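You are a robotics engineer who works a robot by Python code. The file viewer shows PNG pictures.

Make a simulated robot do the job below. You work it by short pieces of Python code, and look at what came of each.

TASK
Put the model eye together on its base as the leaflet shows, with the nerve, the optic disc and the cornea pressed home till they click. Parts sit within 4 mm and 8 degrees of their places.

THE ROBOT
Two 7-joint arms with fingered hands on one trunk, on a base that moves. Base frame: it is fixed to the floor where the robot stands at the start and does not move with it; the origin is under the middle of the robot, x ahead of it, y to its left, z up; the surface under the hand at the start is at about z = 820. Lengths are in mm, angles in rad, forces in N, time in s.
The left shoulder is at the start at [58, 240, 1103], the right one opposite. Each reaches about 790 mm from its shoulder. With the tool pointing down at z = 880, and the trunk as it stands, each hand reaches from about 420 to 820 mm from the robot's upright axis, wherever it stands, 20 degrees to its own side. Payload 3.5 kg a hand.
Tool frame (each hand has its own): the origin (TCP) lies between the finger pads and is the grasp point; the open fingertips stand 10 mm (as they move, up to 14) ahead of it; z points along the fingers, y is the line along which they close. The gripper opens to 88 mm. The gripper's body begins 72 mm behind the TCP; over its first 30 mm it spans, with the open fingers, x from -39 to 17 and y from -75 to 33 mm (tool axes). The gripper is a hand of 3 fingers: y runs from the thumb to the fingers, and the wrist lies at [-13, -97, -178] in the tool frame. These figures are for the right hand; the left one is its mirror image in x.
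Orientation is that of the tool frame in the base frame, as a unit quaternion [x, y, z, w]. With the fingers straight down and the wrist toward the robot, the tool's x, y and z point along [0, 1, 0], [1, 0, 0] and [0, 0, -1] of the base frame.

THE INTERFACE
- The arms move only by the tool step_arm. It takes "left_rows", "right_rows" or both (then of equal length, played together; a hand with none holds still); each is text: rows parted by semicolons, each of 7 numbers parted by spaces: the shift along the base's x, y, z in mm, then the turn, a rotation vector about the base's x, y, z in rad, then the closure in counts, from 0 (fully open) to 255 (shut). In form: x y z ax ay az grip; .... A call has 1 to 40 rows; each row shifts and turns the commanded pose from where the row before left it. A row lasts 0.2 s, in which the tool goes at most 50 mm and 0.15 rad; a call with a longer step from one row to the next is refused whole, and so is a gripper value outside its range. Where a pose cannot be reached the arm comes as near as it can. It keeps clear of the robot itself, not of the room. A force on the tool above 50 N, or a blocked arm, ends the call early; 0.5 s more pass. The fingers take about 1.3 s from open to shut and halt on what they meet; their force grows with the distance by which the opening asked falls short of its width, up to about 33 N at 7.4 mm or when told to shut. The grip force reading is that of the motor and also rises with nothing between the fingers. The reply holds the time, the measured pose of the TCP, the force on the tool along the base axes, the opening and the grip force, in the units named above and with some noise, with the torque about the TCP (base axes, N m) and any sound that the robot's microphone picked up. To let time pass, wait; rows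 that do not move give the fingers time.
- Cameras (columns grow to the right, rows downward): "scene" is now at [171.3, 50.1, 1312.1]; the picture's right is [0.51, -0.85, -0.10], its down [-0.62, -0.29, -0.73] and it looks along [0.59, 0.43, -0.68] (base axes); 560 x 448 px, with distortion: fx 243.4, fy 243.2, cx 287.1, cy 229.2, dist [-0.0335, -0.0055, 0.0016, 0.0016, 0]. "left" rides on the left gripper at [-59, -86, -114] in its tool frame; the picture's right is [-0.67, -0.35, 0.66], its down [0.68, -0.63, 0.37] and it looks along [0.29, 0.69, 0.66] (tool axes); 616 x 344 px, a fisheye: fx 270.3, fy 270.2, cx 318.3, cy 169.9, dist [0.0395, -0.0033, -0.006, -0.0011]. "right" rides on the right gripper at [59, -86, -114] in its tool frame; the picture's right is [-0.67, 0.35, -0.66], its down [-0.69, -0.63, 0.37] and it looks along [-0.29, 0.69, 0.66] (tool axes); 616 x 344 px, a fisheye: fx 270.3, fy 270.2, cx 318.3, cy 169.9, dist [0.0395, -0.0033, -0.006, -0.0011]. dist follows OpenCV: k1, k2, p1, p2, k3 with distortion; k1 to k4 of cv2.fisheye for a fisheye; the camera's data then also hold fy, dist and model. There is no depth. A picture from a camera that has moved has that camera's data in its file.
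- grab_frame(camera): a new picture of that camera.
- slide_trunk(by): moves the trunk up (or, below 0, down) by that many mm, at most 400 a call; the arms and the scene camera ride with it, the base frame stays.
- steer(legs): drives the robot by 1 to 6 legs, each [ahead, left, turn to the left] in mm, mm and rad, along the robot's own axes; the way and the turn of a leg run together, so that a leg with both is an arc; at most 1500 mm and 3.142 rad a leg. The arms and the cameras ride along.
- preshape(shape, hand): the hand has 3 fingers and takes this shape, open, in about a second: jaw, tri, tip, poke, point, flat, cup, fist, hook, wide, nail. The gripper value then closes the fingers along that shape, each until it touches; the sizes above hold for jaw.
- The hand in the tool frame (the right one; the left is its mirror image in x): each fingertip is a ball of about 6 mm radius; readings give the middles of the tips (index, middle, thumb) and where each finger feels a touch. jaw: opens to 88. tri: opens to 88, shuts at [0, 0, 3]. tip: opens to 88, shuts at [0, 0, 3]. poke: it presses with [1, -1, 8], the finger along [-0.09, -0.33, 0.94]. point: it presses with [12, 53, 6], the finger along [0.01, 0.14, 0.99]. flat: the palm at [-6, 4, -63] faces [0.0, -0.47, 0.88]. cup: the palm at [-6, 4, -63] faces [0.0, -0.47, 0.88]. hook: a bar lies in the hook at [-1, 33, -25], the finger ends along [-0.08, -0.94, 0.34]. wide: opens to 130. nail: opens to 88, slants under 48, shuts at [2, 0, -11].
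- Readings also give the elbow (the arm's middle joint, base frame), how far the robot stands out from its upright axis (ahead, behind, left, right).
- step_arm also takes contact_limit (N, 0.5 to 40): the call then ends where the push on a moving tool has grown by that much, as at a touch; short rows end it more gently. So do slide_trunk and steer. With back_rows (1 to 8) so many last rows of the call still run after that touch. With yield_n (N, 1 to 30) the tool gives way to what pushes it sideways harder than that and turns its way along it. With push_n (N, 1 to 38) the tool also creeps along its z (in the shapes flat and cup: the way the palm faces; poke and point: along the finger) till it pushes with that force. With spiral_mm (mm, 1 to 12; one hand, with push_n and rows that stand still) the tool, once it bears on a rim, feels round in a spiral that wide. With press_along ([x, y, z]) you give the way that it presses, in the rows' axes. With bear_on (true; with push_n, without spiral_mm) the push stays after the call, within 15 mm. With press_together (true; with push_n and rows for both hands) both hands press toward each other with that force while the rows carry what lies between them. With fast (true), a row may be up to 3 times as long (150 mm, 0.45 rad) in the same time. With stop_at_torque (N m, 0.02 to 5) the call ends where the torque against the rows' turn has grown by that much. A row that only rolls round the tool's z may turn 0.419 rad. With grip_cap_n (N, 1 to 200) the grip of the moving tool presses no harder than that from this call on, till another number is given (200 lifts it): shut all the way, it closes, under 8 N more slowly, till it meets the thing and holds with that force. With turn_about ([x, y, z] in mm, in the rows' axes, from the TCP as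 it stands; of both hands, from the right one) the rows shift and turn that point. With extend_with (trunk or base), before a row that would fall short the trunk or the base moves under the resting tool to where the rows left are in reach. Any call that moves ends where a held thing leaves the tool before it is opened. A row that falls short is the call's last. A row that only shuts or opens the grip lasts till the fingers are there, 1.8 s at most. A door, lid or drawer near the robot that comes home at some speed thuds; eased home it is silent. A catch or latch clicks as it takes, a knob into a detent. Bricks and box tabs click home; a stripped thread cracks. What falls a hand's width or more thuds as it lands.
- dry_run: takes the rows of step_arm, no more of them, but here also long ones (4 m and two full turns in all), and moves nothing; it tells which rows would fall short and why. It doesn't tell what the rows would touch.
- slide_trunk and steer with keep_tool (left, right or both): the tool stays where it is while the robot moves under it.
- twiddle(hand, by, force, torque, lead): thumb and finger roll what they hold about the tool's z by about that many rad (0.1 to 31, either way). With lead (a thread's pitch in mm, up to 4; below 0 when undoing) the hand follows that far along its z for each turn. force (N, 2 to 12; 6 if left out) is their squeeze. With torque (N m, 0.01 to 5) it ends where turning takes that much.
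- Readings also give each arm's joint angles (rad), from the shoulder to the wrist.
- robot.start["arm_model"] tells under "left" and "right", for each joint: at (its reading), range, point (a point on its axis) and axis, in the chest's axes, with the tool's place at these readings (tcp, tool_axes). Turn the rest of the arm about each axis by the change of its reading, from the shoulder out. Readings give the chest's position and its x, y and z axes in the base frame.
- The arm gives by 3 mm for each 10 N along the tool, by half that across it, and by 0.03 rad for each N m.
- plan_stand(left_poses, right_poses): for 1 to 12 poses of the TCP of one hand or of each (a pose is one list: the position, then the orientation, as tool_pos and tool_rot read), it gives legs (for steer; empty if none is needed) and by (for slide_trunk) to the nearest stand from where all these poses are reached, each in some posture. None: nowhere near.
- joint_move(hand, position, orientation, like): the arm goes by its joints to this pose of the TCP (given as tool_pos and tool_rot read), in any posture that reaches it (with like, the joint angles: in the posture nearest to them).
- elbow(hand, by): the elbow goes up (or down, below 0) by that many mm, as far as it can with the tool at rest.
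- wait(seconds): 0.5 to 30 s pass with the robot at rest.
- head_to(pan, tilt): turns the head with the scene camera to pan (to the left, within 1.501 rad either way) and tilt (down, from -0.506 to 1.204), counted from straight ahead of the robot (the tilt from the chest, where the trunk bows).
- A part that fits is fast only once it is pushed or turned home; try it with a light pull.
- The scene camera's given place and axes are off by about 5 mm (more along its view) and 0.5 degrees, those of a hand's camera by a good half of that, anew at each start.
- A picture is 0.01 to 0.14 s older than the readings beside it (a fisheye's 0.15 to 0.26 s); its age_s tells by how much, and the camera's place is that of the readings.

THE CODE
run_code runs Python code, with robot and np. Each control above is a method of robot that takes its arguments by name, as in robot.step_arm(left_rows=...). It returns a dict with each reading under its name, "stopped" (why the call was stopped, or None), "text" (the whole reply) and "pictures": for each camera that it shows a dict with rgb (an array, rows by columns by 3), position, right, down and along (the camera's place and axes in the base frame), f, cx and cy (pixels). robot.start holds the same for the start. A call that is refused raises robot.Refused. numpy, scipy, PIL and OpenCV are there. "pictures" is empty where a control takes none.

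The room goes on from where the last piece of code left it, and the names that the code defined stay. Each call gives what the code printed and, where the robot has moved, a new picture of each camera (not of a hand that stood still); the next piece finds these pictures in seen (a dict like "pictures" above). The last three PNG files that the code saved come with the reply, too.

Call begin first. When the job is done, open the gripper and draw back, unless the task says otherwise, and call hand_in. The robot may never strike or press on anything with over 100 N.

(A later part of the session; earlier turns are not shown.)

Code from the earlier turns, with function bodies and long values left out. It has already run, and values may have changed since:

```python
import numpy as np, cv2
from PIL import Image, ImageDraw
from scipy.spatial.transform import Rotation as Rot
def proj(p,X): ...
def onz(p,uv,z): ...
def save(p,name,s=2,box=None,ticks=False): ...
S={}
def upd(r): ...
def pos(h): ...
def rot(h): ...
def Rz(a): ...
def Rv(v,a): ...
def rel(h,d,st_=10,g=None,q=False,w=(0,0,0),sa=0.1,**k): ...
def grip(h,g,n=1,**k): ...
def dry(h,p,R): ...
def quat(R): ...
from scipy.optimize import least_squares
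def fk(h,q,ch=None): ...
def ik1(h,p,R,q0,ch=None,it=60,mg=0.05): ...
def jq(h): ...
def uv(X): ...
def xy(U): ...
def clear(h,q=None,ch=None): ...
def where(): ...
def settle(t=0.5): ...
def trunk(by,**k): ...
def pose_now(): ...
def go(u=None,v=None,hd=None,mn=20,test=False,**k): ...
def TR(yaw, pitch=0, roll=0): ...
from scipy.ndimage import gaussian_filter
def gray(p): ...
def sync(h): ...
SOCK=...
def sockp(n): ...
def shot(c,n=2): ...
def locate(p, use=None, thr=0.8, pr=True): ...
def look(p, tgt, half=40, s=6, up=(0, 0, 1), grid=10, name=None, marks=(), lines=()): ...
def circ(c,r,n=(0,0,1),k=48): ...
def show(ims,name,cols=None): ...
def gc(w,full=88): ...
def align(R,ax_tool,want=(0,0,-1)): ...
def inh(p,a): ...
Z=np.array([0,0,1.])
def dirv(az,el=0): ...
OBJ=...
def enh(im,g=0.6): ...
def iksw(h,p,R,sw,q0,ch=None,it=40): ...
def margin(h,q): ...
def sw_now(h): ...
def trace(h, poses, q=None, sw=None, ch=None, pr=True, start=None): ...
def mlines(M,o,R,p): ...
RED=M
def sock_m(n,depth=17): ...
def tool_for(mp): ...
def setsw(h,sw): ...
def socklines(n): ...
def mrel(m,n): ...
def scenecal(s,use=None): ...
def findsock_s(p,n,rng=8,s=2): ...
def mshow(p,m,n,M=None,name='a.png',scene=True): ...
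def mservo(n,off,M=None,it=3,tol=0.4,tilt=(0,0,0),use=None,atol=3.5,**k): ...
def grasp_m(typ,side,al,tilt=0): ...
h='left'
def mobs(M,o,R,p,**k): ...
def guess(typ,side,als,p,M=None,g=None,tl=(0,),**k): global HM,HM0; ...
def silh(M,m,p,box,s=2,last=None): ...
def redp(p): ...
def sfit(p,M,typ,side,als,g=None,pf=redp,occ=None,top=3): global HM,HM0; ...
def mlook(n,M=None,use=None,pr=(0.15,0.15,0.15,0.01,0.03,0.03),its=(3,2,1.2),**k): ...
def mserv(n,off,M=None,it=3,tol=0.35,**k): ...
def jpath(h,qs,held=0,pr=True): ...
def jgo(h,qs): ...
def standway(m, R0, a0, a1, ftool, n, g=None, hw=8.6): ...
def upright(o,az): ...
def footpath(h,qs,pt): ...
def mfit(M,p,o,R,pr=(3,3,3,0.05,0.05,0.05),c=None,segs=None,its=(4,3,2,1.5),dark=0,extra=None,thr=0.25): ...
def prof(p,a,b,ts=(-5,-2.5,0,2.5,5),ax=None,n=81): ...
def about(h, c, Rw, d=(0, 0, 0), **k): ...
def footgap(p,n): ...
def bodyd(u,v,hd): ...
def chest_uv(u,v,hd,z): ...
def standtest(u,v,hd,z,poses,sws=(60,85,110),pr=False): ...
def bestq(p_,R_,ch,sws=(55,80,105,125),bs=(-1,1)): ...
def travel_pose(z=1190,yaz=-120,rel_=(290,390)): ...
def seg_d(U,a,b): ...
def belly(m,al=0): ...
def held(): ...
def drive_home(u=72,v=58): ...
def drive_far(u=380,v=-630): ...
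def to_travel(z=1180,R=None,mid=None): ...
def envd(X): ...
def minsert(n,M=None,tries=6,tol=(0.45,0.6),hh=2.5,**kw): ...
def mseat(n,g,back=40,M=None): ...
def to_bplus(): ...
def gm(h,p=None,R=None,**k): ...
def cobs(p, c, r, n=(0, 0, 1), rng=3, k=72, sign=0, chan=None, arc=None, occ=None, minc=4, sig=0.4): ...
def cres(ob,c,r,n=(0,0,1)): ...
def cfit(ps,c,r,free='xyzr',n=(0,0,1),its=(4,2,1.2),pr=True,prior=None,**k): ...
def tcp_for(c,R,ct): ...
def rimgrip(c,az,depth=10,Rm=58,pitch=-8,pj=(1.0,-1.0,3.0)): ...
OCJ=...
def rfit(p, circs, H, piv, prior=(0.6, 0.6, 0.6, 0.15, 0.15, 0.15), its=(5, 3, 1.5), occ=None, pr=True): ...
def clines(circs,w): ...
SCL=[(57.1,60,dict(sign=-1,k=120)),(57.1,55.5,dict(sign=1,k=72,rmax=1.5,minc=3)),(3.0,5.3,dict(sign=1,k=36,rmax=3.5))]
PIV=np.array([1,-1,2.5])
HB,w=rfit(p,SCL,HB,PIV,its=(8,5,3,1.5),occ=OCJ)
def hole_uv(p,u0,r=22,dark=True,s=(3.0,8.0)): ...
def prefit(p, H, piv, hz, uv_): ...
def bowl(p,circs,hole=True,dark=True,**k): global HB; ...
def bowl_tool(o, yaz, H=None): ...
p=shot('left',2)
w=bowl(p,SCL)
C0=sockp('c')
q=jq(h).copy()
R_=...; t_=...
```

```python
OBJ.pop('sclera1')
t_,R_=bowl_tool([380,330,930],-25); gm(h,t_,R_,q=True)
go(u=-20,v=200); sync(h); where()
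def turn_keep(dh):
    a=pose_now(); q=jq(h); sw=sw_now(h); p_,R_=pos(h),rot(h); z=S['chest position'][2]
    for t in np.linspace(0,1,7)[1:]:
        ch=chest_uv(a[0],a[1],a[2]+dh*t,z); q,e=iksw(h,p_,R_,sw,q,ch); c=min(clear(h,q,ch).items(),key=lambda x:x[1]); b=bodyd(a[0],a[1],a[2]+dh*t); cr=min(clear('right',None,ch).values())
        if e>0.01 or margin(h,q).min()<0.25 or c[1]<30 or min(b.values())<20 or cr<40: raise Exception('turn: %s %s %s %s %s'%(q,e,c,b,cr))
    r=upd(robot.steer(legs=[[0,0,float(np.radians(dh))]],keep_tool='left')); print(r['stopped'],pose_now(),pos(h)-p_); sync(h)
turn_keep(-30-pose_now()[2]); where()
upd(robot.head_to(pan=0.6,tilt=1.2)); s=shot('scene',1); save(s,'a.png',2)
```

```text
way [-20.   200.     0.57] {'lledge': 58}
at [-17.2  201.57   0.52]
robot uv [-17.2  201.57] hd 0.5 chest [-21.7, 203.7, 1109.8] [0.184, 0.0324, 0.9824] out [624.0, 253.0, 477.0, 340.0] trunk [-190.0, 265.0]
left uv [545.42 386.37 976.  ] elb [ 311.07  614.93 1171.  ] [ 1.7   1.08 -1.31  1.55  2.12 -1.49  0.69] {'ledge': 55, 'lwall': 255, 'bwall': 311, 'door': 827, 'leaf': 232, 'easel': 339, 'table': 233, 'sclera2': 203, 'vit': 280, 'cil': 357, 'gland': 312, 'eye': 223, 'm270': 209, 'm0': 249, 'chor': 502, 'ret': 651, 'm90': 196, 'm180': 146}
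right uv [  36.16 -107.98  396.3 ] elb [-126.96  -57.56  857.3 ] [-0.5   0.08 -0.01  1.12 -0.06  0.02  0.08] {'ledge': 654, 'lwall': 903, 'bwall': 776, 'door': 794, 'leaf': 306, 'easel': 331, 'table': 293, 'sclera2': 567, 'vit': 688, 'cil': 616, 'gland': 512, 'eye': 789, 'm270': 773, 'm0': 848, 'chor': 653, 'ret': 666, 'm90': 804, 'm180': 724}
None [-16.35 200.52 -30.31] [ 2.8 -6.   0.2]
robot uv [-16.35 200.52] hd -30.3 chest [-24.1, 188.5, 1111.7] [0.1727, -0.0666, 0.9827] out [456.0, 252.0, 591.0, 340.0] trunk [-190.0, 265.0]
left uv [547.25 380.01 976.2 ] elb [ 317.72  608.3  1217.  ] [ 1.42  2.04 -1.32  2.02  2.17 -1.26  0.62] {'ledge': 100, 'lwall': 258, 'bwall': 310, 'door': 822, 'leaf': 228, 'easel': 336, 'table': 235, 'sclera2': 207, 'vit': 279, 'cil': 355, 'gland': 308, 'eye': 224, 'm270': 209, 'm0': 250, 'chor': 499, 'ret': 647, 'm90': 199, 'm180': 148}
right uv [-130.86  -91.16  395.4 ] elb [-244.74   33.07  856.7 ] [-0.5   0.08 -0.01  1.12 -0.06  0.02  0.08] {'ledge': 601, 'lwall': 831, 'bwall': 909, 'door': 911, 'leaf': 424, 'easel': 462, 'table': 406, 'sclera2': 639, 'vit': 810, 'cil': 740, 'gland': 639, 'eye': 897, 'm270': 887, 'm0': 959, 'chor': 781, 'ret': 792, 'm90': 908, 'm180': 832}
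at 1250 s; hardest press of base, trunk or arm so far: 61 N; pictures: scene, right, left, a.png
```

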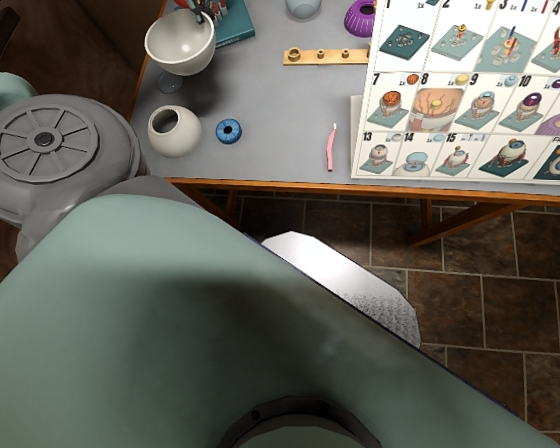

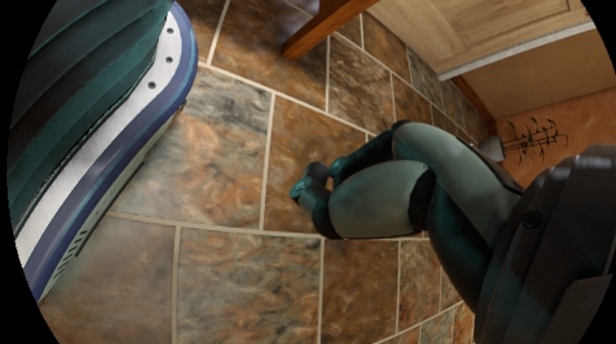

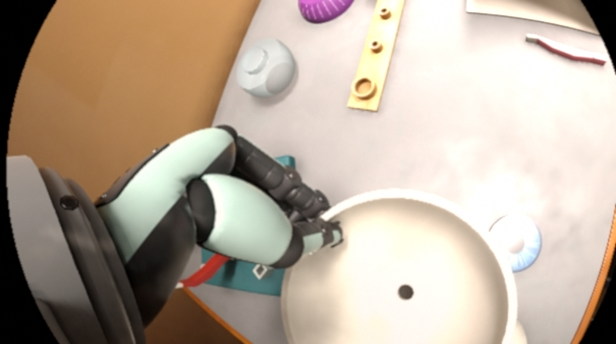

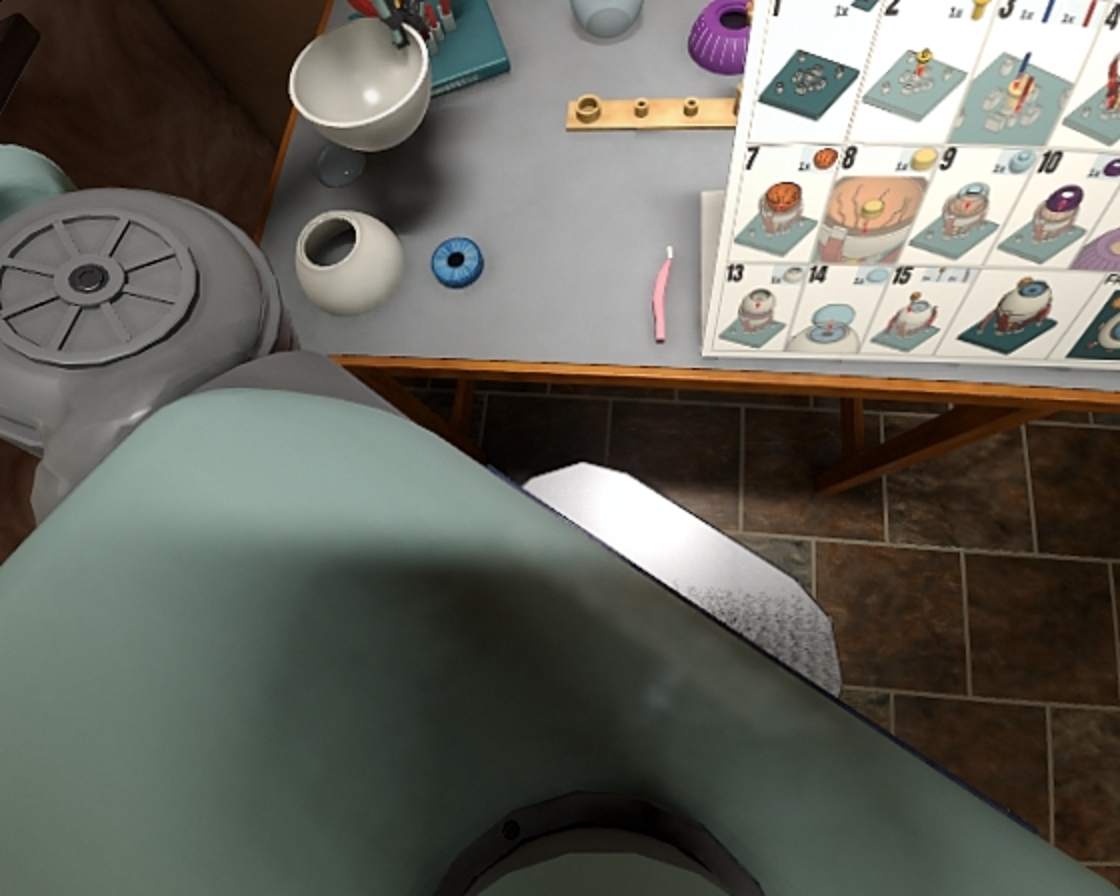

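```python
for z_ in(780,830,880): print(uv(onz(s,(291.5,231.5),z_)),uv(onz(s,(312,236),z_)))
print(uv(onz(s,(291,192),800)))
go(u=35,v=200,mn=18); sync(h); upd(robot.head_to(pan=1.0,tilt=0.7))
p=shot('left',2); w=bowl(p,SCL)
pa=bowl_tool([480,470,975],-15); pb=bowl_tool([C0[0],C0[1],975],-15); pc=bowl_tool([C0[0],C0[1],884],-15)
print(trace(h,[pa,pb,pc]))
```

```text
[209.95 216.35 780.  ] [202.14 173.27 780.  ]
[199.67 211.44 830.  ] [192.64 172.68 830.  ]
[189.39 206.52 880.  ] [183.14 172.1  880.  ]
[290.09 220.28 800.  ]
way [ 35.   200.   -30.31] {'col': 24}
at [ 32.13 201.66 -30.31]
rfit n [52, 25, 36] med [0.08, 0.1, 0.33] shift [-0.02 -0.17  0.1 ] rot [-0.62  1.58 -1.97] | origin [477.22 491.06 930.48] tilt [ 1.77 -1.43]
    [ 1.09  2.07 -0.87  2.01  2.24 -1.33  0.86] (0.49, 2) ('ledge', 117) e 0.000
    [-1.41  2.48  1.5   0.44  2.54 -1.6   0.13] (-0.26, 1) ('bwall', 68) e 0.002
    [-1.68  2.45  1.69  0.59  2.39 -1.35  0.08] (-0.53, 1) ('m0', 53) e 0.002
(array([-1.68,  2.45,  1.69,  0.59,  2.39, -1.35,  0.08]), (-0.53, 1), ('m0', 53), np.float64(0.0017459777211230217))
at 1253 s; hardest press of base, trunk or arm so far: 61 N; pictures: scene, right, left
```

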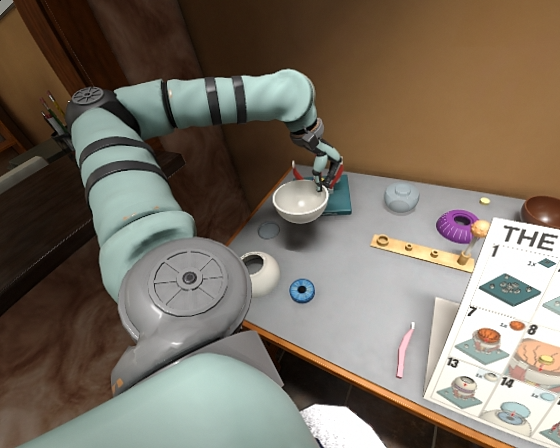

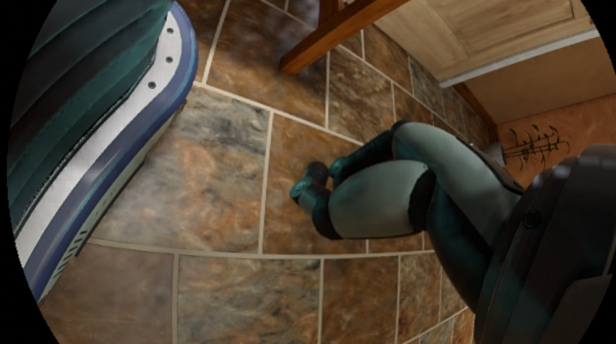

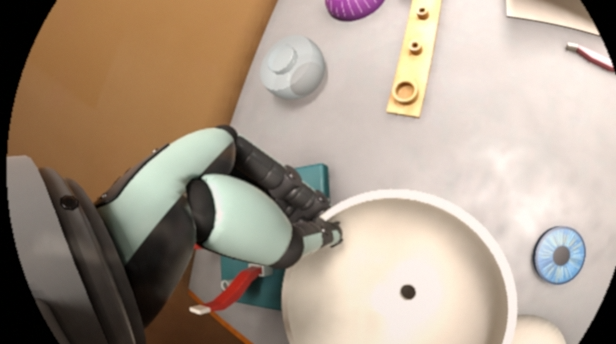

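```python
print(jq(h),sw_now(h))
for P_ in(pa,pb,pc):
    for sw in(70,85,100,115):
        q,e=iksw(h,*P_,sw,[1.4,1.1,-1.2,1.0,2.0,-1.3,0.6]); print(sw,q,'%.3f'%e,'m %.2f'%margin(h,q).min(),min(clear(h,q).items(),key=lambda x:x[1]),clear(h,q)['ledge'])
print(dry(h,*pb))
```

```text
[ 1.42  2.04 -1.32  2.02  2.17 -1.26  0.62] 107.59983561315204
70 [ 0.25  1.49  0.4   1.96  2.22 -2.1   1.27] 0.000 m 0.56 ('ledge', 13) 13
85 [-0.03  1.68  0.51  1.94  2.19 -1.78  1.1 ] 0.000 m 0.57 ('ledge', 34) 34
100 [ 1.74  2.04 -1.46  2.02  2.18 -1.44  0.92] 0.001 m 0.49 ('ledge', 94) 94
115 [ 0.73  2.15 -0.58  1.99  2.29 -1.22  0.78] 0.001 m 0.42 ('ledge', 142) 142
70 [ 1.24  1.4  -0.58  0.84  2.03 -1.87  0.45] 0.000 m 0.81 ('bwall', 68) 125
85 [ 1.39  1.47 -0.96  0.85  2.19 -1.71  0.38] 0.000 m 0.67 ('bwall', 68) 130
100 [ 1.64  1.52 -1.43  0.86  2.37 -1.56  0.29] 0.000 m 0.50 ('bwall', 68) 145
115 [ 1.91  1.5  -1.94  0.86  2.57 -1.42  0.18] 0.001 m 0.30 ('bwall', 68) 168
70 [ 0.95  1.32 -0.39  0.93  1.88 -1.69  0.38] 0.000 m 0.89 ('m0', 53) 102
85 [ 1.06  1.42 -0.73  0.93  2.04 -1.53  0.33] 0.000 m 0.82 ('m0', 53) 100
100 [ 1.27  1.49 -1.15  0.94  2.22 -1.37  0.26] 0.000 m 0.64 ('m0', 53) 111
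115 [ 1.56  1.51 -1.66  0.95  2.42 -1.22  0.15] 0.000 m 0.44 ('m0', 53) 132
every row is in reach
left fingertips at the last pose, as now bent (base frame): [[718.0, 542.0, 1019.0], [722.0, 554.0, 1020.0], [712.0, 548.0, 1023.0]]
at 1253 s; hardest press of base, trunk or arm so far: 61 N; pictures: scene
```

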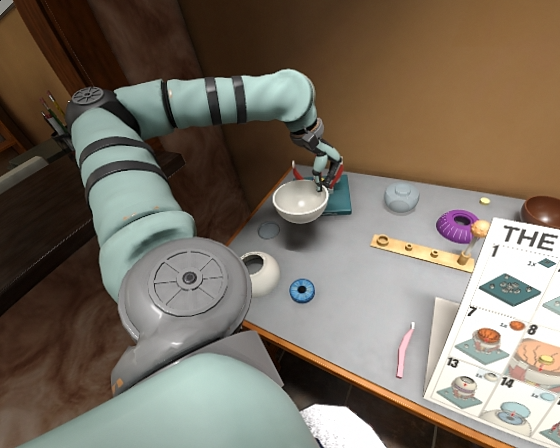

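```python
_trace0=trace
def trace_free(h,poses,q=None,ch=None):
    q=jq(h) if q is None else np.array(q,float); p0,R0=fk(h,q,ch)[:2]; mm=(9,0); cc=('',9999); emax=0
    for p,R in poses:
        w=Rot.from_matrix(R@R0.T).as_rotvec(); n=max(1,int(np.linalg.norm(w)/0.06),int(np.linalg.norm(np.array(p)-p0)/20))
        for t in np.linspace(0,1,n+1)[1:]:
            q,e=ik1(h,p0+(np.array(p)-p0)*t,Rot.from_rotvec(w*t).as_matrix()@R0,q,ch); emax=max(emax,e)
            m=margin(h,q); c=min(clear(h,q,ch).items(),key=lambda x:x[1])
            if m.min()<mm[0]: mm=(round(float(m.min()),2),int(m.argmin()+1))
            if c[1]<cc[1]: cc=c
        p0,R0=np.array(p,float),R
    return q,mm,cc,emax
def trace(h,poses,q=None,sw=None,ch=None,pr=True,start=None):
    a=_trace0(h,poses,q,sw,ch,pr,start)
    if a[1][0]<0.3 and a[1][1] in(1,3):
        b=trace_free(h,poses,q,ch)
        if b[3]<0.01 and b[1][0]>a[1][0]: return b
    return a
print(trace_free(h,[pa,pb,pc]))
gm(h,*bowl_tool([500,470,975],-15),q=True); gm(h,*bowl_tool([560,500,975],-15),ch=3)
p=locate(shot('left',2)); w=bowl(p,SCL)
im=save(p,None,2)
for n_ in SOCK: u_=proj(p,sockp(n_))*2+0.5; cv2.drawMarker(im,(int(u_[0]),int(u_[1])),(0,255,0),cv2.MARKER_CROSS,8,1)
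Image.fromarray(im).save('a.png')
```

```text
(array([ 1.32,  1.5 , -1.25,  0.95,  2.25, -1.34,  0.24]), (0.49, 4), ('m0', 53), np.float64(0.0007102624255765433))
err 2.6 mm 0.3 deg q [ 1.45  1.86 -1.2   1.65  2.23 -1.47  0.72] sw 100 ('ledge', 102) left p=[ 614.5  487.9 1021.6] F=[ 0.1 -0.5 -2.6] T=[ 0.   -0.05 -0.02] open=0.2 ff=27.8
locate: none
rfit n [52, 28, 36] med [0.09, 0.1, 0.29] shift [0.01 0.04 0.1 ] rot [ 0.2  -0.06  0.28] | origin [559.93 499.68 973.81] tilt [ 0.03 -0.43]
at 1257 s; hardest press of base, trunk or arm so far: 61 N; pictures: scene, left, a.png
```

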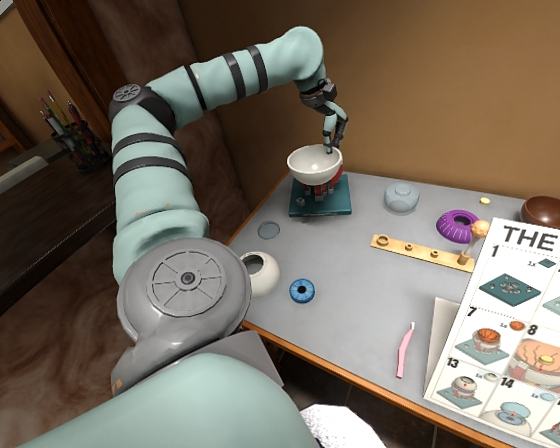

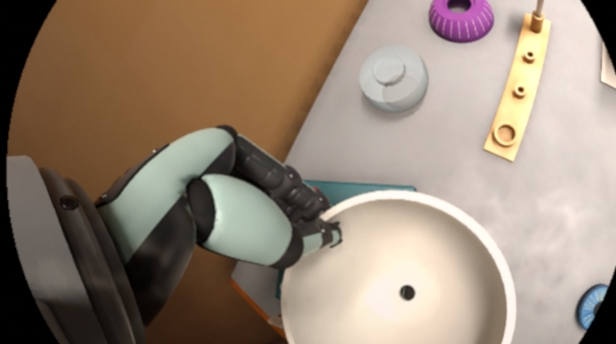

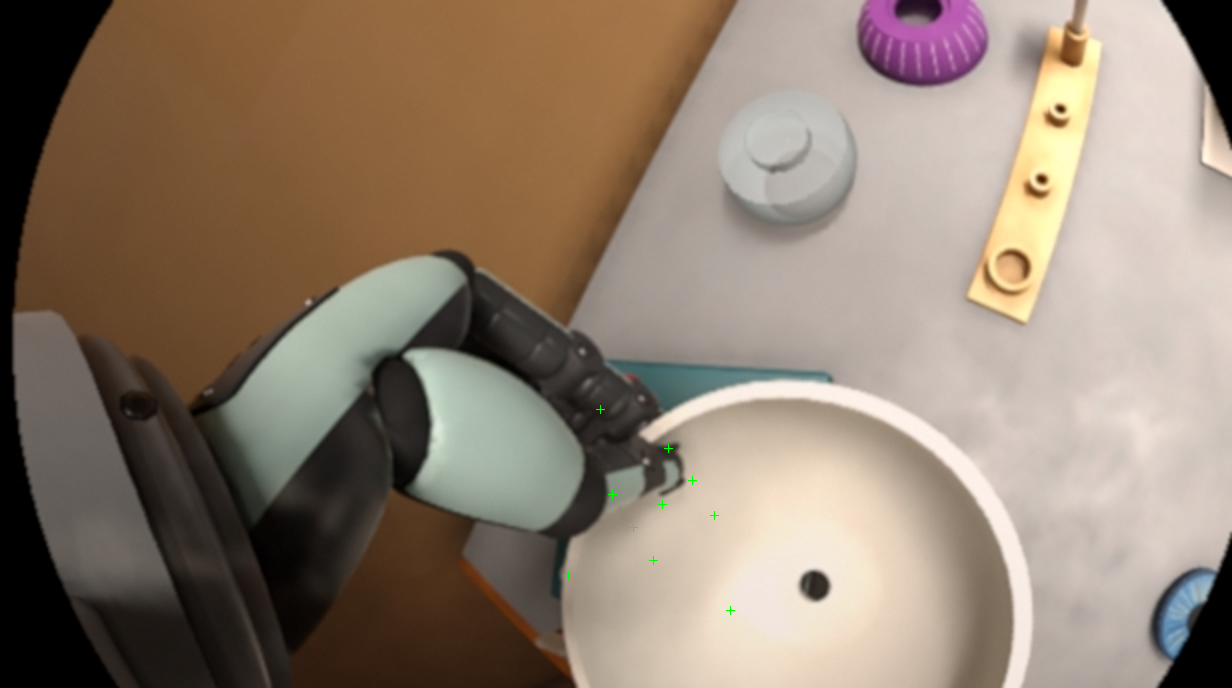

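```python
print(proj(p,C0*[1,1,0]+127.3*dirv(254.72)+[0,0,842.7])*2)
gm(h,*bowl_tool([C0[0],C0[1],972],-15),q=True)
p=shot('left',2); w=bowl(p,SCL)
gm(h,*bowl_tool([C0[0],C0[1],928],-15),st_=8)
p=shot('left',2); w=bowl(p,SCL)
def stand_m(n,lean=2.7): o,R=sock_m(n,16.6); return o,R@Rv([0,0,1],lean)
ML4=lambda p:sum([mlines(RED,*stand_m(n),p) for n in('m0','m90','m180','m270')],[])
s=scenecal(shot('scene',3),use=['p2','m180','m90','m270','a'])
show([look(p,w[0]+w[1]*30,90,3,up=dirv(-15),lines=clines(SCL,w)+ML4(p)),look(s,w[0]+w[1]*10,90,3,lines=clines(SCL,w)[:1]+[circ(C0*[1,1,0]+[0,0,884.5],18.3)])],'a.png')
```

```text
[830.34 371.36]
rfit n [52, 31, 36] med [0.1, 0.12, 0.32] shift [ 0.01  0.09 -0.03] rot [-0.14 -0.11  0.06] | origin [663.41 559.09 970.84] tilt [-0.44 -0.23]
err 1.0 mm 0.4 deg q [ 1.38  1.53 -1.17  0.95  2.26 -1.49  0.32] sw 97 ('bwall', 72) left p=[717.5 549.1 975.8] F=[-0.5  0.5 -1.1] T=[-0.04 -0.06 -0.05] open=0.2 ff=28.3
rfit n [51, 32, 36] med [0.02, 0.1, 0.33] shift [-0.01 -0.12 -0.23] rot [-0.31 -0.17  0.44] | origin [661.94 559.48 928.58] tilt [-0.11  0.45]
scenecal ['p2'] [-3.57 -1.29] 0.0
at 1262 s; hardest press of base, trunk or arm so far: 61 N; pictures: scene, left, a.png
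```

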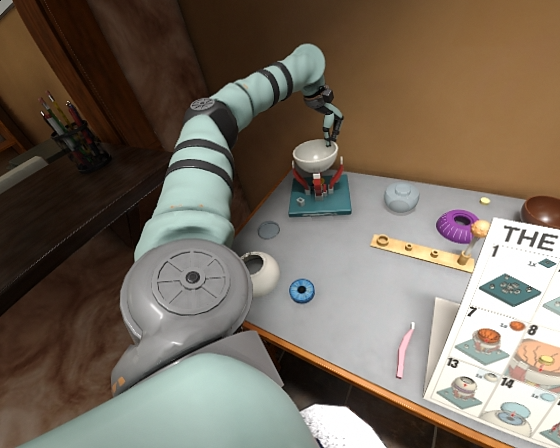

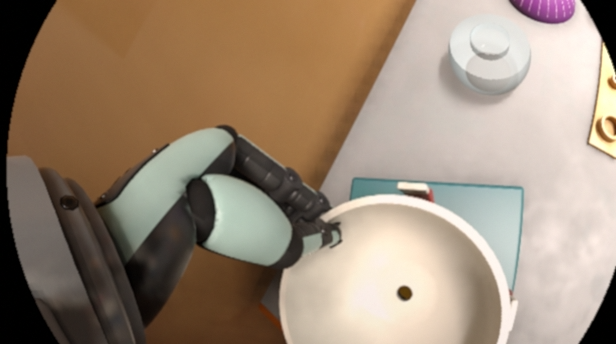

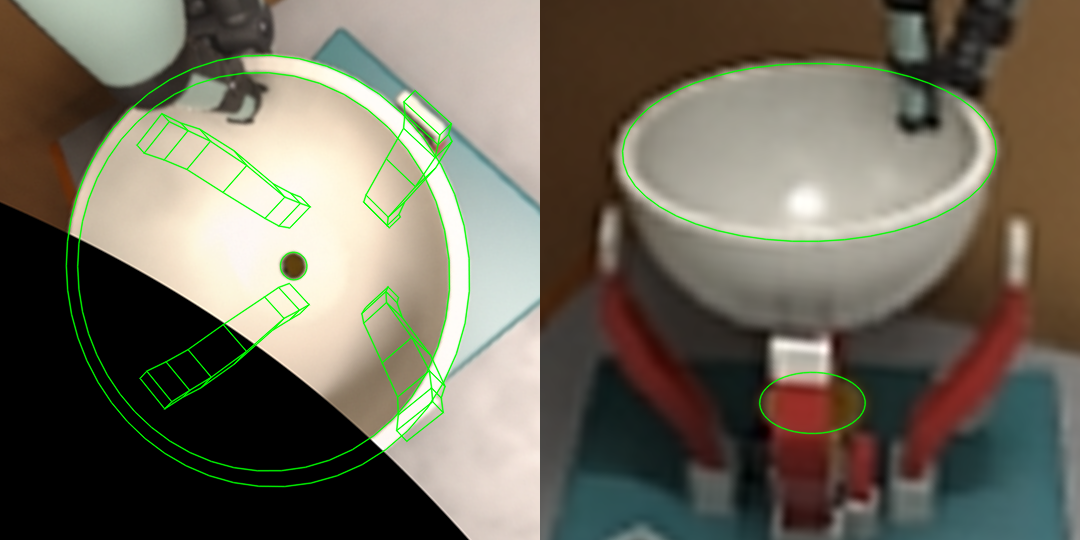

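```python
rel(h,np.r_[C0[:2]-w[0][:2],0]+[0,0,-10],st_=4,q=True,contact_limit=2)
rel(h,[0,0,905-w[0][2]+10],st_=3,contact_limit=2)
p=shot('left',3); w=bowl(p,SCL,dark=True)
def baseol(z=842.7,a=90): return np.array([C0*[1,1,0]+[0,0,z]+a*2**.5*dirv(29.72+45+90*i) for i in range(5)])
pin=np.array([C0[0],C0[1],898.]); 
show([enh(look(p,w[0]+w[1]*3,14,18,up=dirv(-15)),0.6),enh(look(p,w[0]+w[1]*3,14,18,up=dirv(-15),lines=clines(SCL,w)+[circ(pin,4.75,pin-p['position'])]),0.6),look(p,C0+60*dirv(-60),100,2.5,up=dirv(-15),lines=[baseol()]+ML4(p))],'a.png')
```

```text
left p=[717.6 547.3 953.1] F=[-1.4 -0.7 -0.9] T=[ 0.02 -0.03 -0.05] open=0.2 ff=27.6
rfit n [50, 31, 36] med [0.09, 0.1, 0.2] shift [0.01 0.03 0.11] rot [-1.69 -2.16  1.28] | origin [662.17 559.07 904.27] tilt [-0.7   1.81]
at 1265 s; hardest press of base, trunk or arm so far: 61 N; pictures: scene, left, a.png
```

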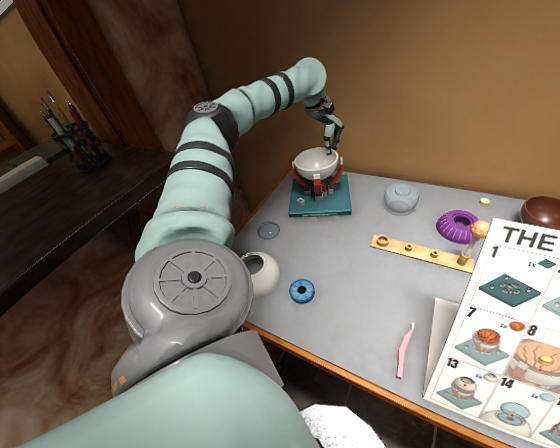

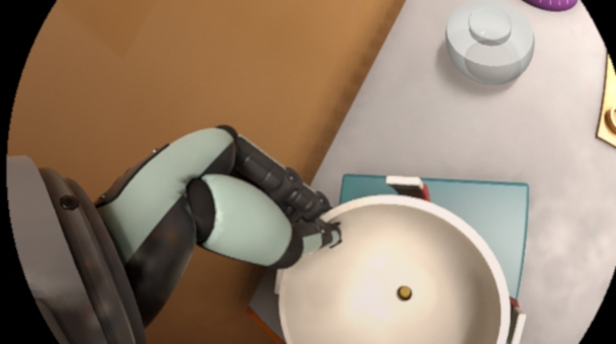

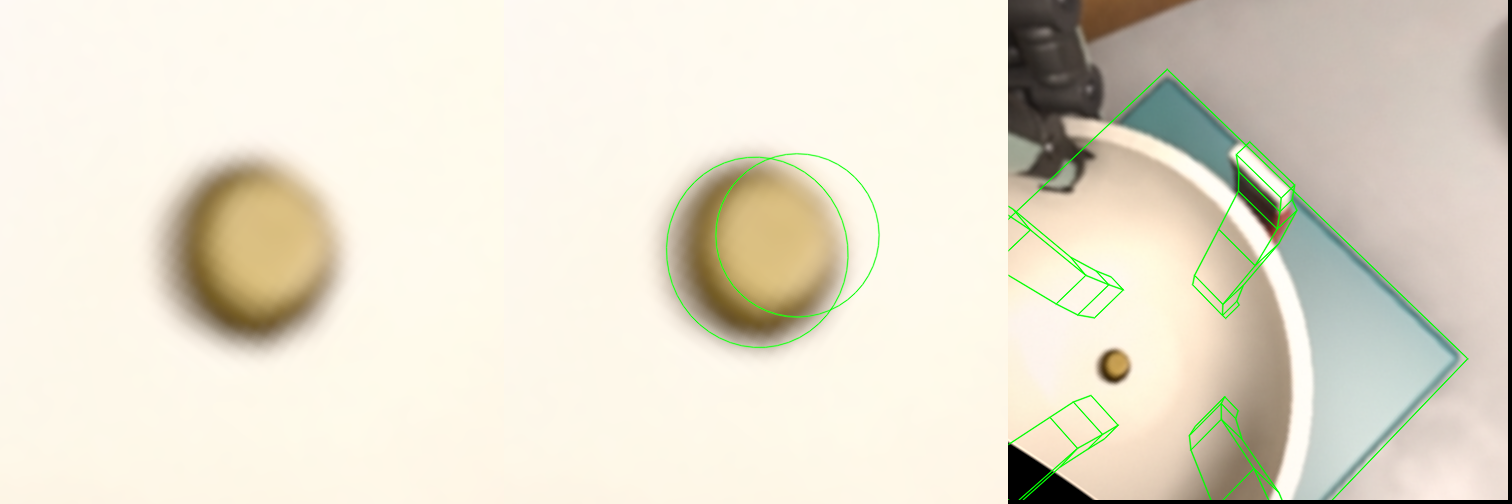

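```python
r=rel(h,[0.4,0.2,-9],st_=1.5,contact_limit=2.5)
p=shot('left',2); HB,w=rfit(p,SCL[:2],HB,PIV,occ=OCJ,prior=(0.3,0.3,0.3,.03,.03,.03),its=(3,1.5)); im1=enh(look(p,w[0]+w[1]*3,16,16,up=dirv(-15),lines=clines(SCL,w)),0.8)
if not r['stopped']:
    r=rel(h,[0,0,-14],st_=1.5,contact_limit=2.5)
settle(0.5); print(S['left_mean force'])
p=shot('left',2); HB,w=rfit(p,SCL[:2],HB,PIV,occ=OCJ,prior=(0.3,0.3,0.3,.05,.05,.05),its=(4,3,1.5))
show([im1,enh(look(p,w[0]+w[1]*3,16,16,up=dirv(-15),lines=clines(SCL,w)),0.8)],'a.png')
```

```text
left p=[719.4 546.8 946.3] F=[ 0.5  0.3 -1.1] T=[-0.01 -0.08  0.01] open=0.2 ff=28.1 STOP:stopped in row 7 (left hand): the force on the tool changed by as much as was asked; the commanded pose now lies on the row's line, as far along as the tool got
rfit n [50, 28] med [0.08, 0.11] shift [-0.03 -0.37  0.05] rot [ 1.69  0.73 -0.72] | origin [663.   559.21 899.63] tilt [0.73 0.59]
[-0.16, 0.27, -1.19]
rfit n [49, 28] med [0.1, 0.1] shift [0.01 0.13 0.02] rot [-0.48 -0.01  0.35] | origin [663.64 559.29 899.15] tilt [0.28 0.82]
at 1268 s; hardest press of base, trunk or arm so far: 61 N; pictures: scene, left, a.png
```

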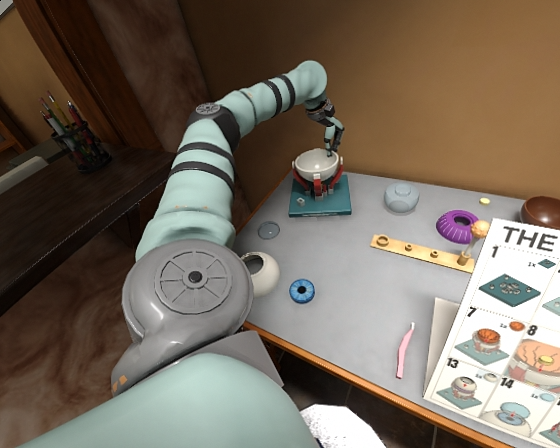

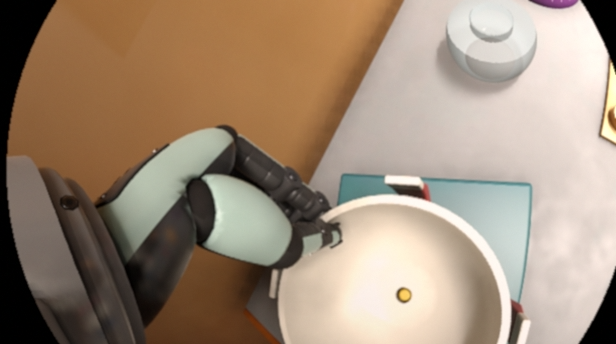

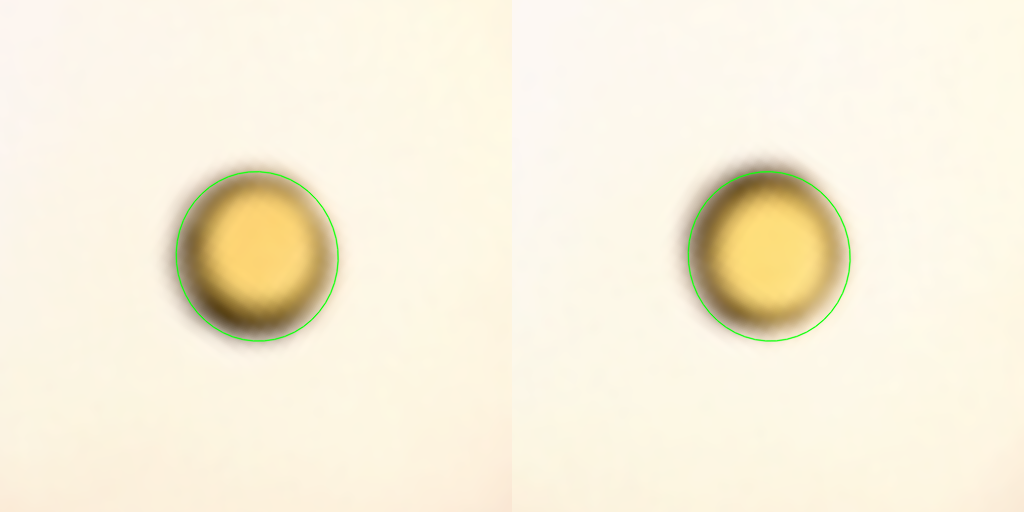

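```python
r=rel(h,[0,0,-8],st_=1.5,contact_limit=4)
settle(0.5); print(S['left_mean force'])
p=shot('left',2); HB,w=rfit(p,SCL[:2],HB,PIV,occ=OCJ,prior=(0.3,0.3,0.3,.05,.05,.05),its=(4,3,1.5))
if not r['stopped']:
    r=rel(h,[0,0,884.0-w[0][2]],st_=1.2,contact_limit=4); settle(0.5); print(S['left_mean force'])
    p=shot('left',2); HB,w=rfit(p,SCL[:2],HB,PIV,occ=OCJ,prior=(0.3,0.3,0.3,.05,.05,.05),its=(4,3,1.5))
show([enh(look(p,w[0]+w[1]*3,25,10,up=dirv(-15),lines=clines(SCL,w)),0.8)],'a.png')
```

```text
left p=[719.5 546.4 939.2] F=[-0.2  0.  -1.7] T=[-0.03 -0.08 -0.01] open=0.2 ff=28.0
[0.02, 0.27, -0.72]
rfit n [49, 28] med [0.09, 0.11] shift [0.01 0.11 0.02] rot [ 0.34 -0.97  1.34] | origin [663.56 559.52 892.01] tilt [0.89 1.94]
left p=[719.8 547.4 931.4] F=[ 0.6 -0.5  0.4] T=[-0.01 -0.07  0.04] open=0.2 ff=27.9
[0.46, -0.33, -0.44]
rfit n [49, 28] med [0.09, 0.1] shift [-0.   -0.06 -0.06] rot [ 0.69 -0.12 -0.26] | origin [662.71 559.7  885.09] tilt [1.6  1.87]
at 1274 s; hardest press of base, trunk or arm so far: 61 N; pictures: scene, left, a.png
```

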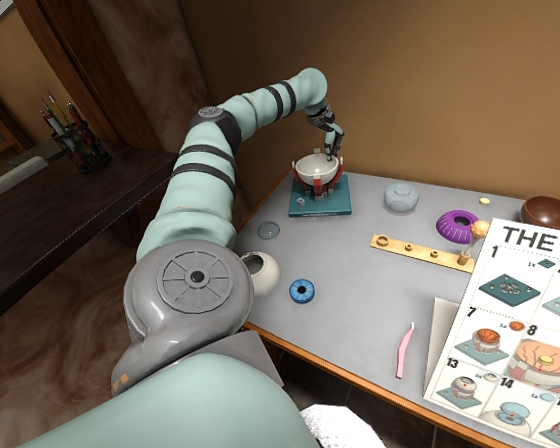

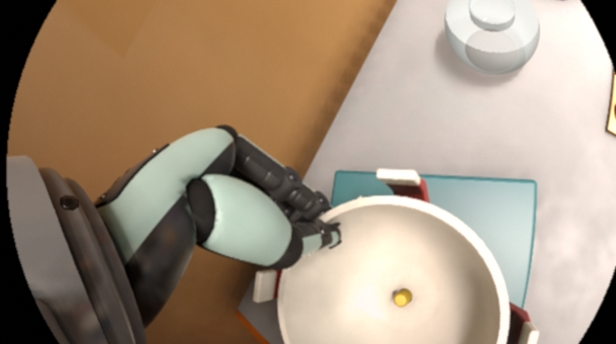

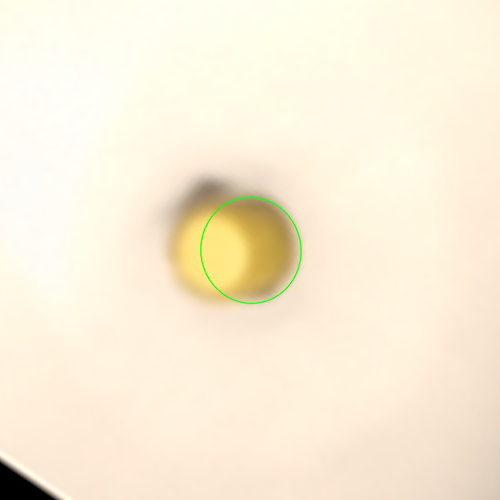

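```python
rel(h,[0,0,-0.7],q=True)
grip(h,gc(14),grip_cap_n=200); grip(h,gc(20)); sync(h); rel(h,-rot(h)[:,2]*30,st_=5,contact_limit=4)
gm(h,[650,535,1000],TR(-15,0),q=True)
p=shot('left',3)
rim=cfit([p],[C0[0],C0[1],941.6],60,free='xyzab',its=(3,1.5),sign=-1,prior=[3,3,3,.1,.1],occ=OCJ,k=120)
s=shot('scene',3)
show([look(p,rim[0],85,3.2,up=dirv(-15),lines=[circ(*rim)]),look(s,rim[0]-[0,0,25],85,3.2)],'a.png')
```

```text
left p=[719.3 547.9 930.7] F=[ 0.2  0.5 -0.5] T=[ 0.02  0.   -0.02] open=15.5 ff=0.1
left p=[719.3 547.8 930.8] F=[ 0.9 -0.1  0.7] T=[ 0.    0.02 -0.05] open=20.2 ff=0.1
left p=[727.2 545.5 958.8] F=[-0.2  0.2  0.6] T=[-0.02  0.    0.04] open=20.3 ff=0.0
cfit c [662.39 559.03 942.11] r 60.00 tilt [0.37 0.66] n 66 med 0.14
at 1281 s; hardest press of base, trunk or arm so far: 61 N; pictures: scene, left, a.png
```

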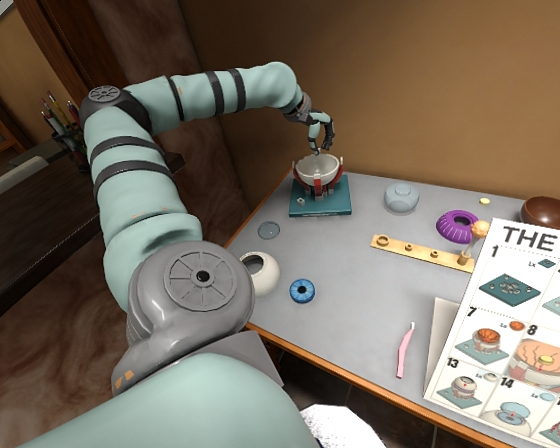

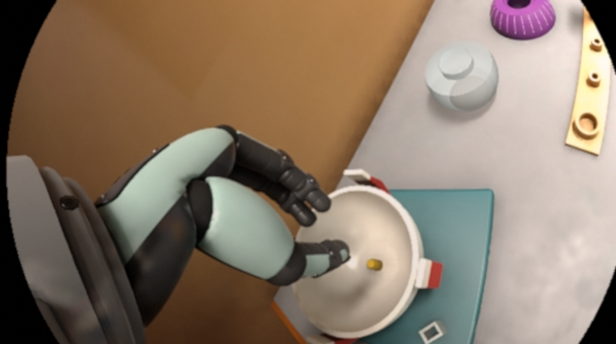

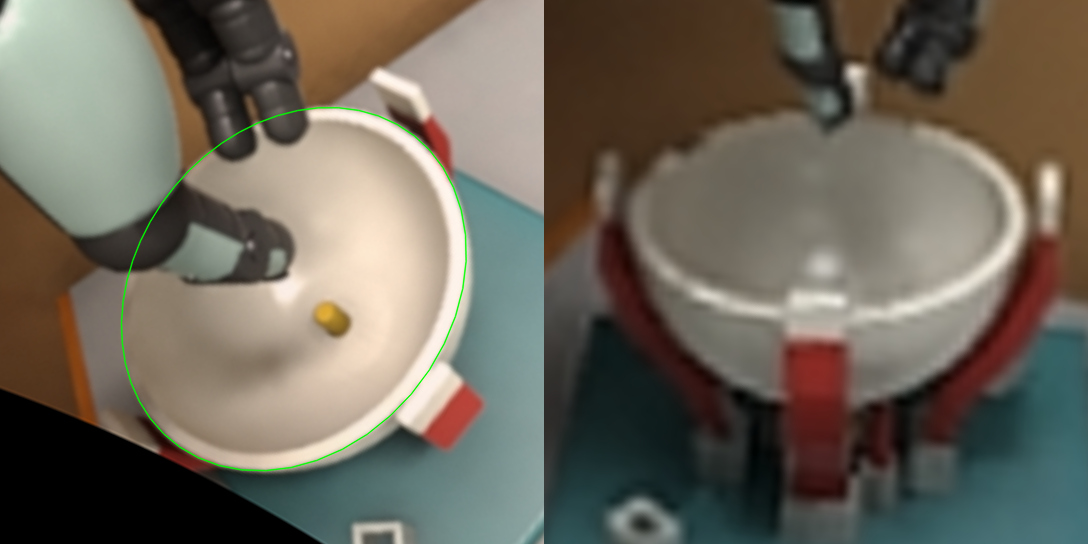

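```python
OBJ['eye']=([662.7,559.3],60,943)
def travel_pose(z=1190,yaz=-120,rel_=(290,390)):
    u,v,hd=pose_now(); return xy(np.array([u,v,z])+Rz(hd)@np.array([rel_[0],rel_[1],0])),TR(yaz+hd)
def leave_home():
    go(u=10,v=58,mn=15); go(hd=0.3)
def drive_far(u=400,v=-630):
    go(v=v,hd=0.3); go(u=u,v=v); upd(robot.head_to(pan=1.0,tilt=0.95))
def drive_home():
    go(u=10); go(v=58); go(hd=-30); go(u=10,v=200); go(u=36,v=200,mn=16); upd(robot.head_to(pan=1.0,tilt=0.7)); held()
gm(h,[600,470,1030],TR(-40),q=True); trunk(1300-S['chest position'][2]); sync(h)
go(u=10,v=58,mn=15); sync(h)
to_bplus(); go(hd=0.3); drive_far(); where()
```

```text
trunk None [-21.8, 215.1, 1303.7] [0.016, -0.005, 0.9999] [-380.0, 75.0]
way [ 10.    58.   -30.31] {'col': 27}
at [  9.32  56.34 -30.54]
('leaf', 187)
left p=[ 680.9  181.8 1328.5] F=[ 0.6  1.1 -0.3] T=[-0.01 -0.01  0.01] open=20.5 ff=0.0
[1.079, 1.578, -0.866, 1.784, 1.098, -0.442, 0.48] [318.5, 490.2, 1363.0]
left p=[ 524.8   -6.1 1395.8] F=[-0.5  0.   0.4] T=[-0.04 -0.02  0.  ] open=20.5 ff=0.0
[1.312, 1.41, -1.018, 1.92, 0.038, 0.283, 0.775] [356.1, 446.5, 1370.4]
left p=[ 412.1  314.7 1182.6] F=[0.  1.8 0.3] T=[-0.01  0.03  0.02] open=20.5 ff=0.0
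[0.991, 1.785, -1.002, 1.862, -1.428, 2.058, 0.538] [271.9, 519.6, 1388.2]
way [ 9.37 56.63  0.3 ] {'col': 45}
at [ 7.99 58.77  0.29]
way [   7.99 -630.      0.3 ] {'col': 74, 'legs': 60}
at [  13.4  -627.21    0.63]
way [ 400.   -630.      0.63] {'lbwall': 77, 'legs': 35}
at [ 388.21 -629.74    0.46]
robot uv [ 388.11 -629.73] hd 0.5 chest [454.4, -564.5, 1305.6] [0.0157, 0.0037, 0.9999] out [417.0, 250.0, 597.0, 343.0] trunk [-380.0, 75.0]
left uv [ 672.86 -238.03 1181.3 ] elb [ 464.86 -102.04 1389.  ] [ 0.99  1.78 -1.    1.86 -1.43  2.06  0.54] {'ledge': 781, 'lwall': 969, 'bwall': 89, 'door': 200, 'leaf': 172, 'easel': 249, 'table': 426, 'sclera2': 680, 'vit': 491, 'cil': 442, 'gland': 366, 'eye': 600, 'm270': 586, 'm0': 661, 'chor': 383, 'ret': 383, 'm90': 684, 'm180': 611}
right uv [ 439.55 -939.89  585.6 ] elb [ 260.29 -889.74 1036.9 ] [-0.55  0.09 -0.02  1.07  0.13 -0.07 -0.08] {'ledge': 1500, 'lwall': 1736, 'bwall': 400, 'door': 307, 'leaf': 511, 'easel': 605, 'table': 441, 'sclera2': 1249, 'vit': 1067, 'cil': 910, 'gland': 903, 'eye': 1265, 'm270': 1261, 'm0': 1353, 'chor': 768, 'ret': 610, 'm90': 1366, 'm180': 1275}
at 1304 s; hardest press of base, trunk or arm so far: 61 N; pictures: scene, right, left
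```

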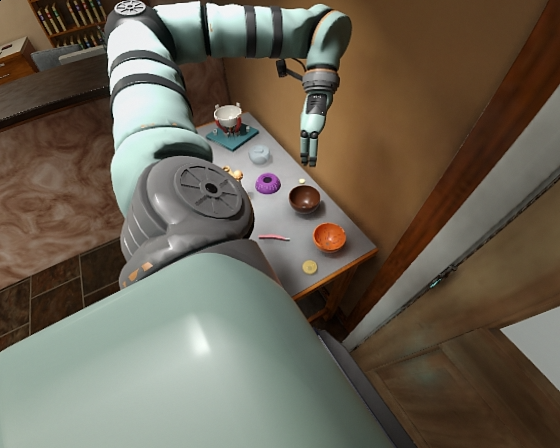

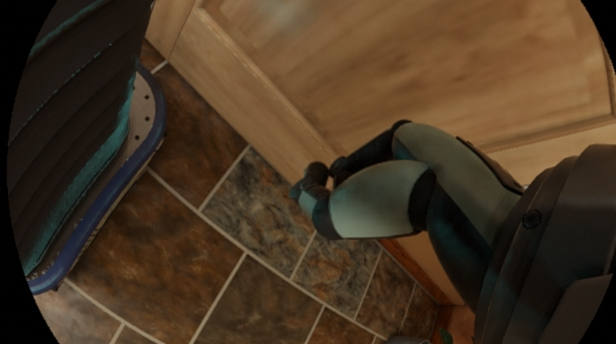

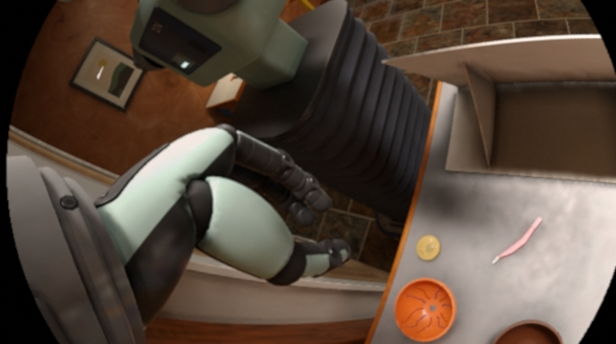

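```python
setsw(h,110); sync(h)
gm(h,[720,-170,1000],TR(-85),ch=3); W1=shot('left',3)
gm(h,[745,-30,1000],TR(-75),ch=3); W2=shot('left',3)
gm(h,[750,-25,925],TR(-100),ch=3); W3=shot('left',3)
show([save(W1,None,1.5,ticks=True),save(W2,None,1.5,ticks=True),save(W3,None,1.5,ticks=True)],'a.png',cols=2)
```

```text
elbow 33 None sw 109 [ 1.77  1.8  -1.87  1.87 -1.35  1.95  0.51] ('bwall', 89)
err 0.5 mm 0.2 deg q [ 1.35  1.64 -2.    1.93 -0.88  0.88  1.1 ] sw 128 ('bwall', 127) left p=[ 719.8 -169.6 1000.3] F=[ 0.  -0.8  0.4] T=[ 0.   -0.03 -0.02] open=20.5 ff=0.0
err 1.3 mm 0.2 deg q [ 1.22  1.59 -1.92  1.4  -0.73  1.23  0.72] sw 133 ('bwall', 102) left p=[743.9 -29.5 999.6] F=[ 1.7 -0.3 -0.6] T=[-0.02  0.    0.03] open=20.5 ff=0.1
err 1.9 mm 0.3 deg q [ 1.1   1.28 -1.94  1.03 -0.85  1.5   0.23] sw 140 ('bwall', 52) left p=[751.5 -24.2 924.2] F=[ 0.3 -0.1 -0.1] T=[-0.02 -0.04  0.02] open=20.5 ff=0.1
at 1315 s; hardest press of base, trunk or arm so far: 61 N; pictures: scene, left, a.png
```

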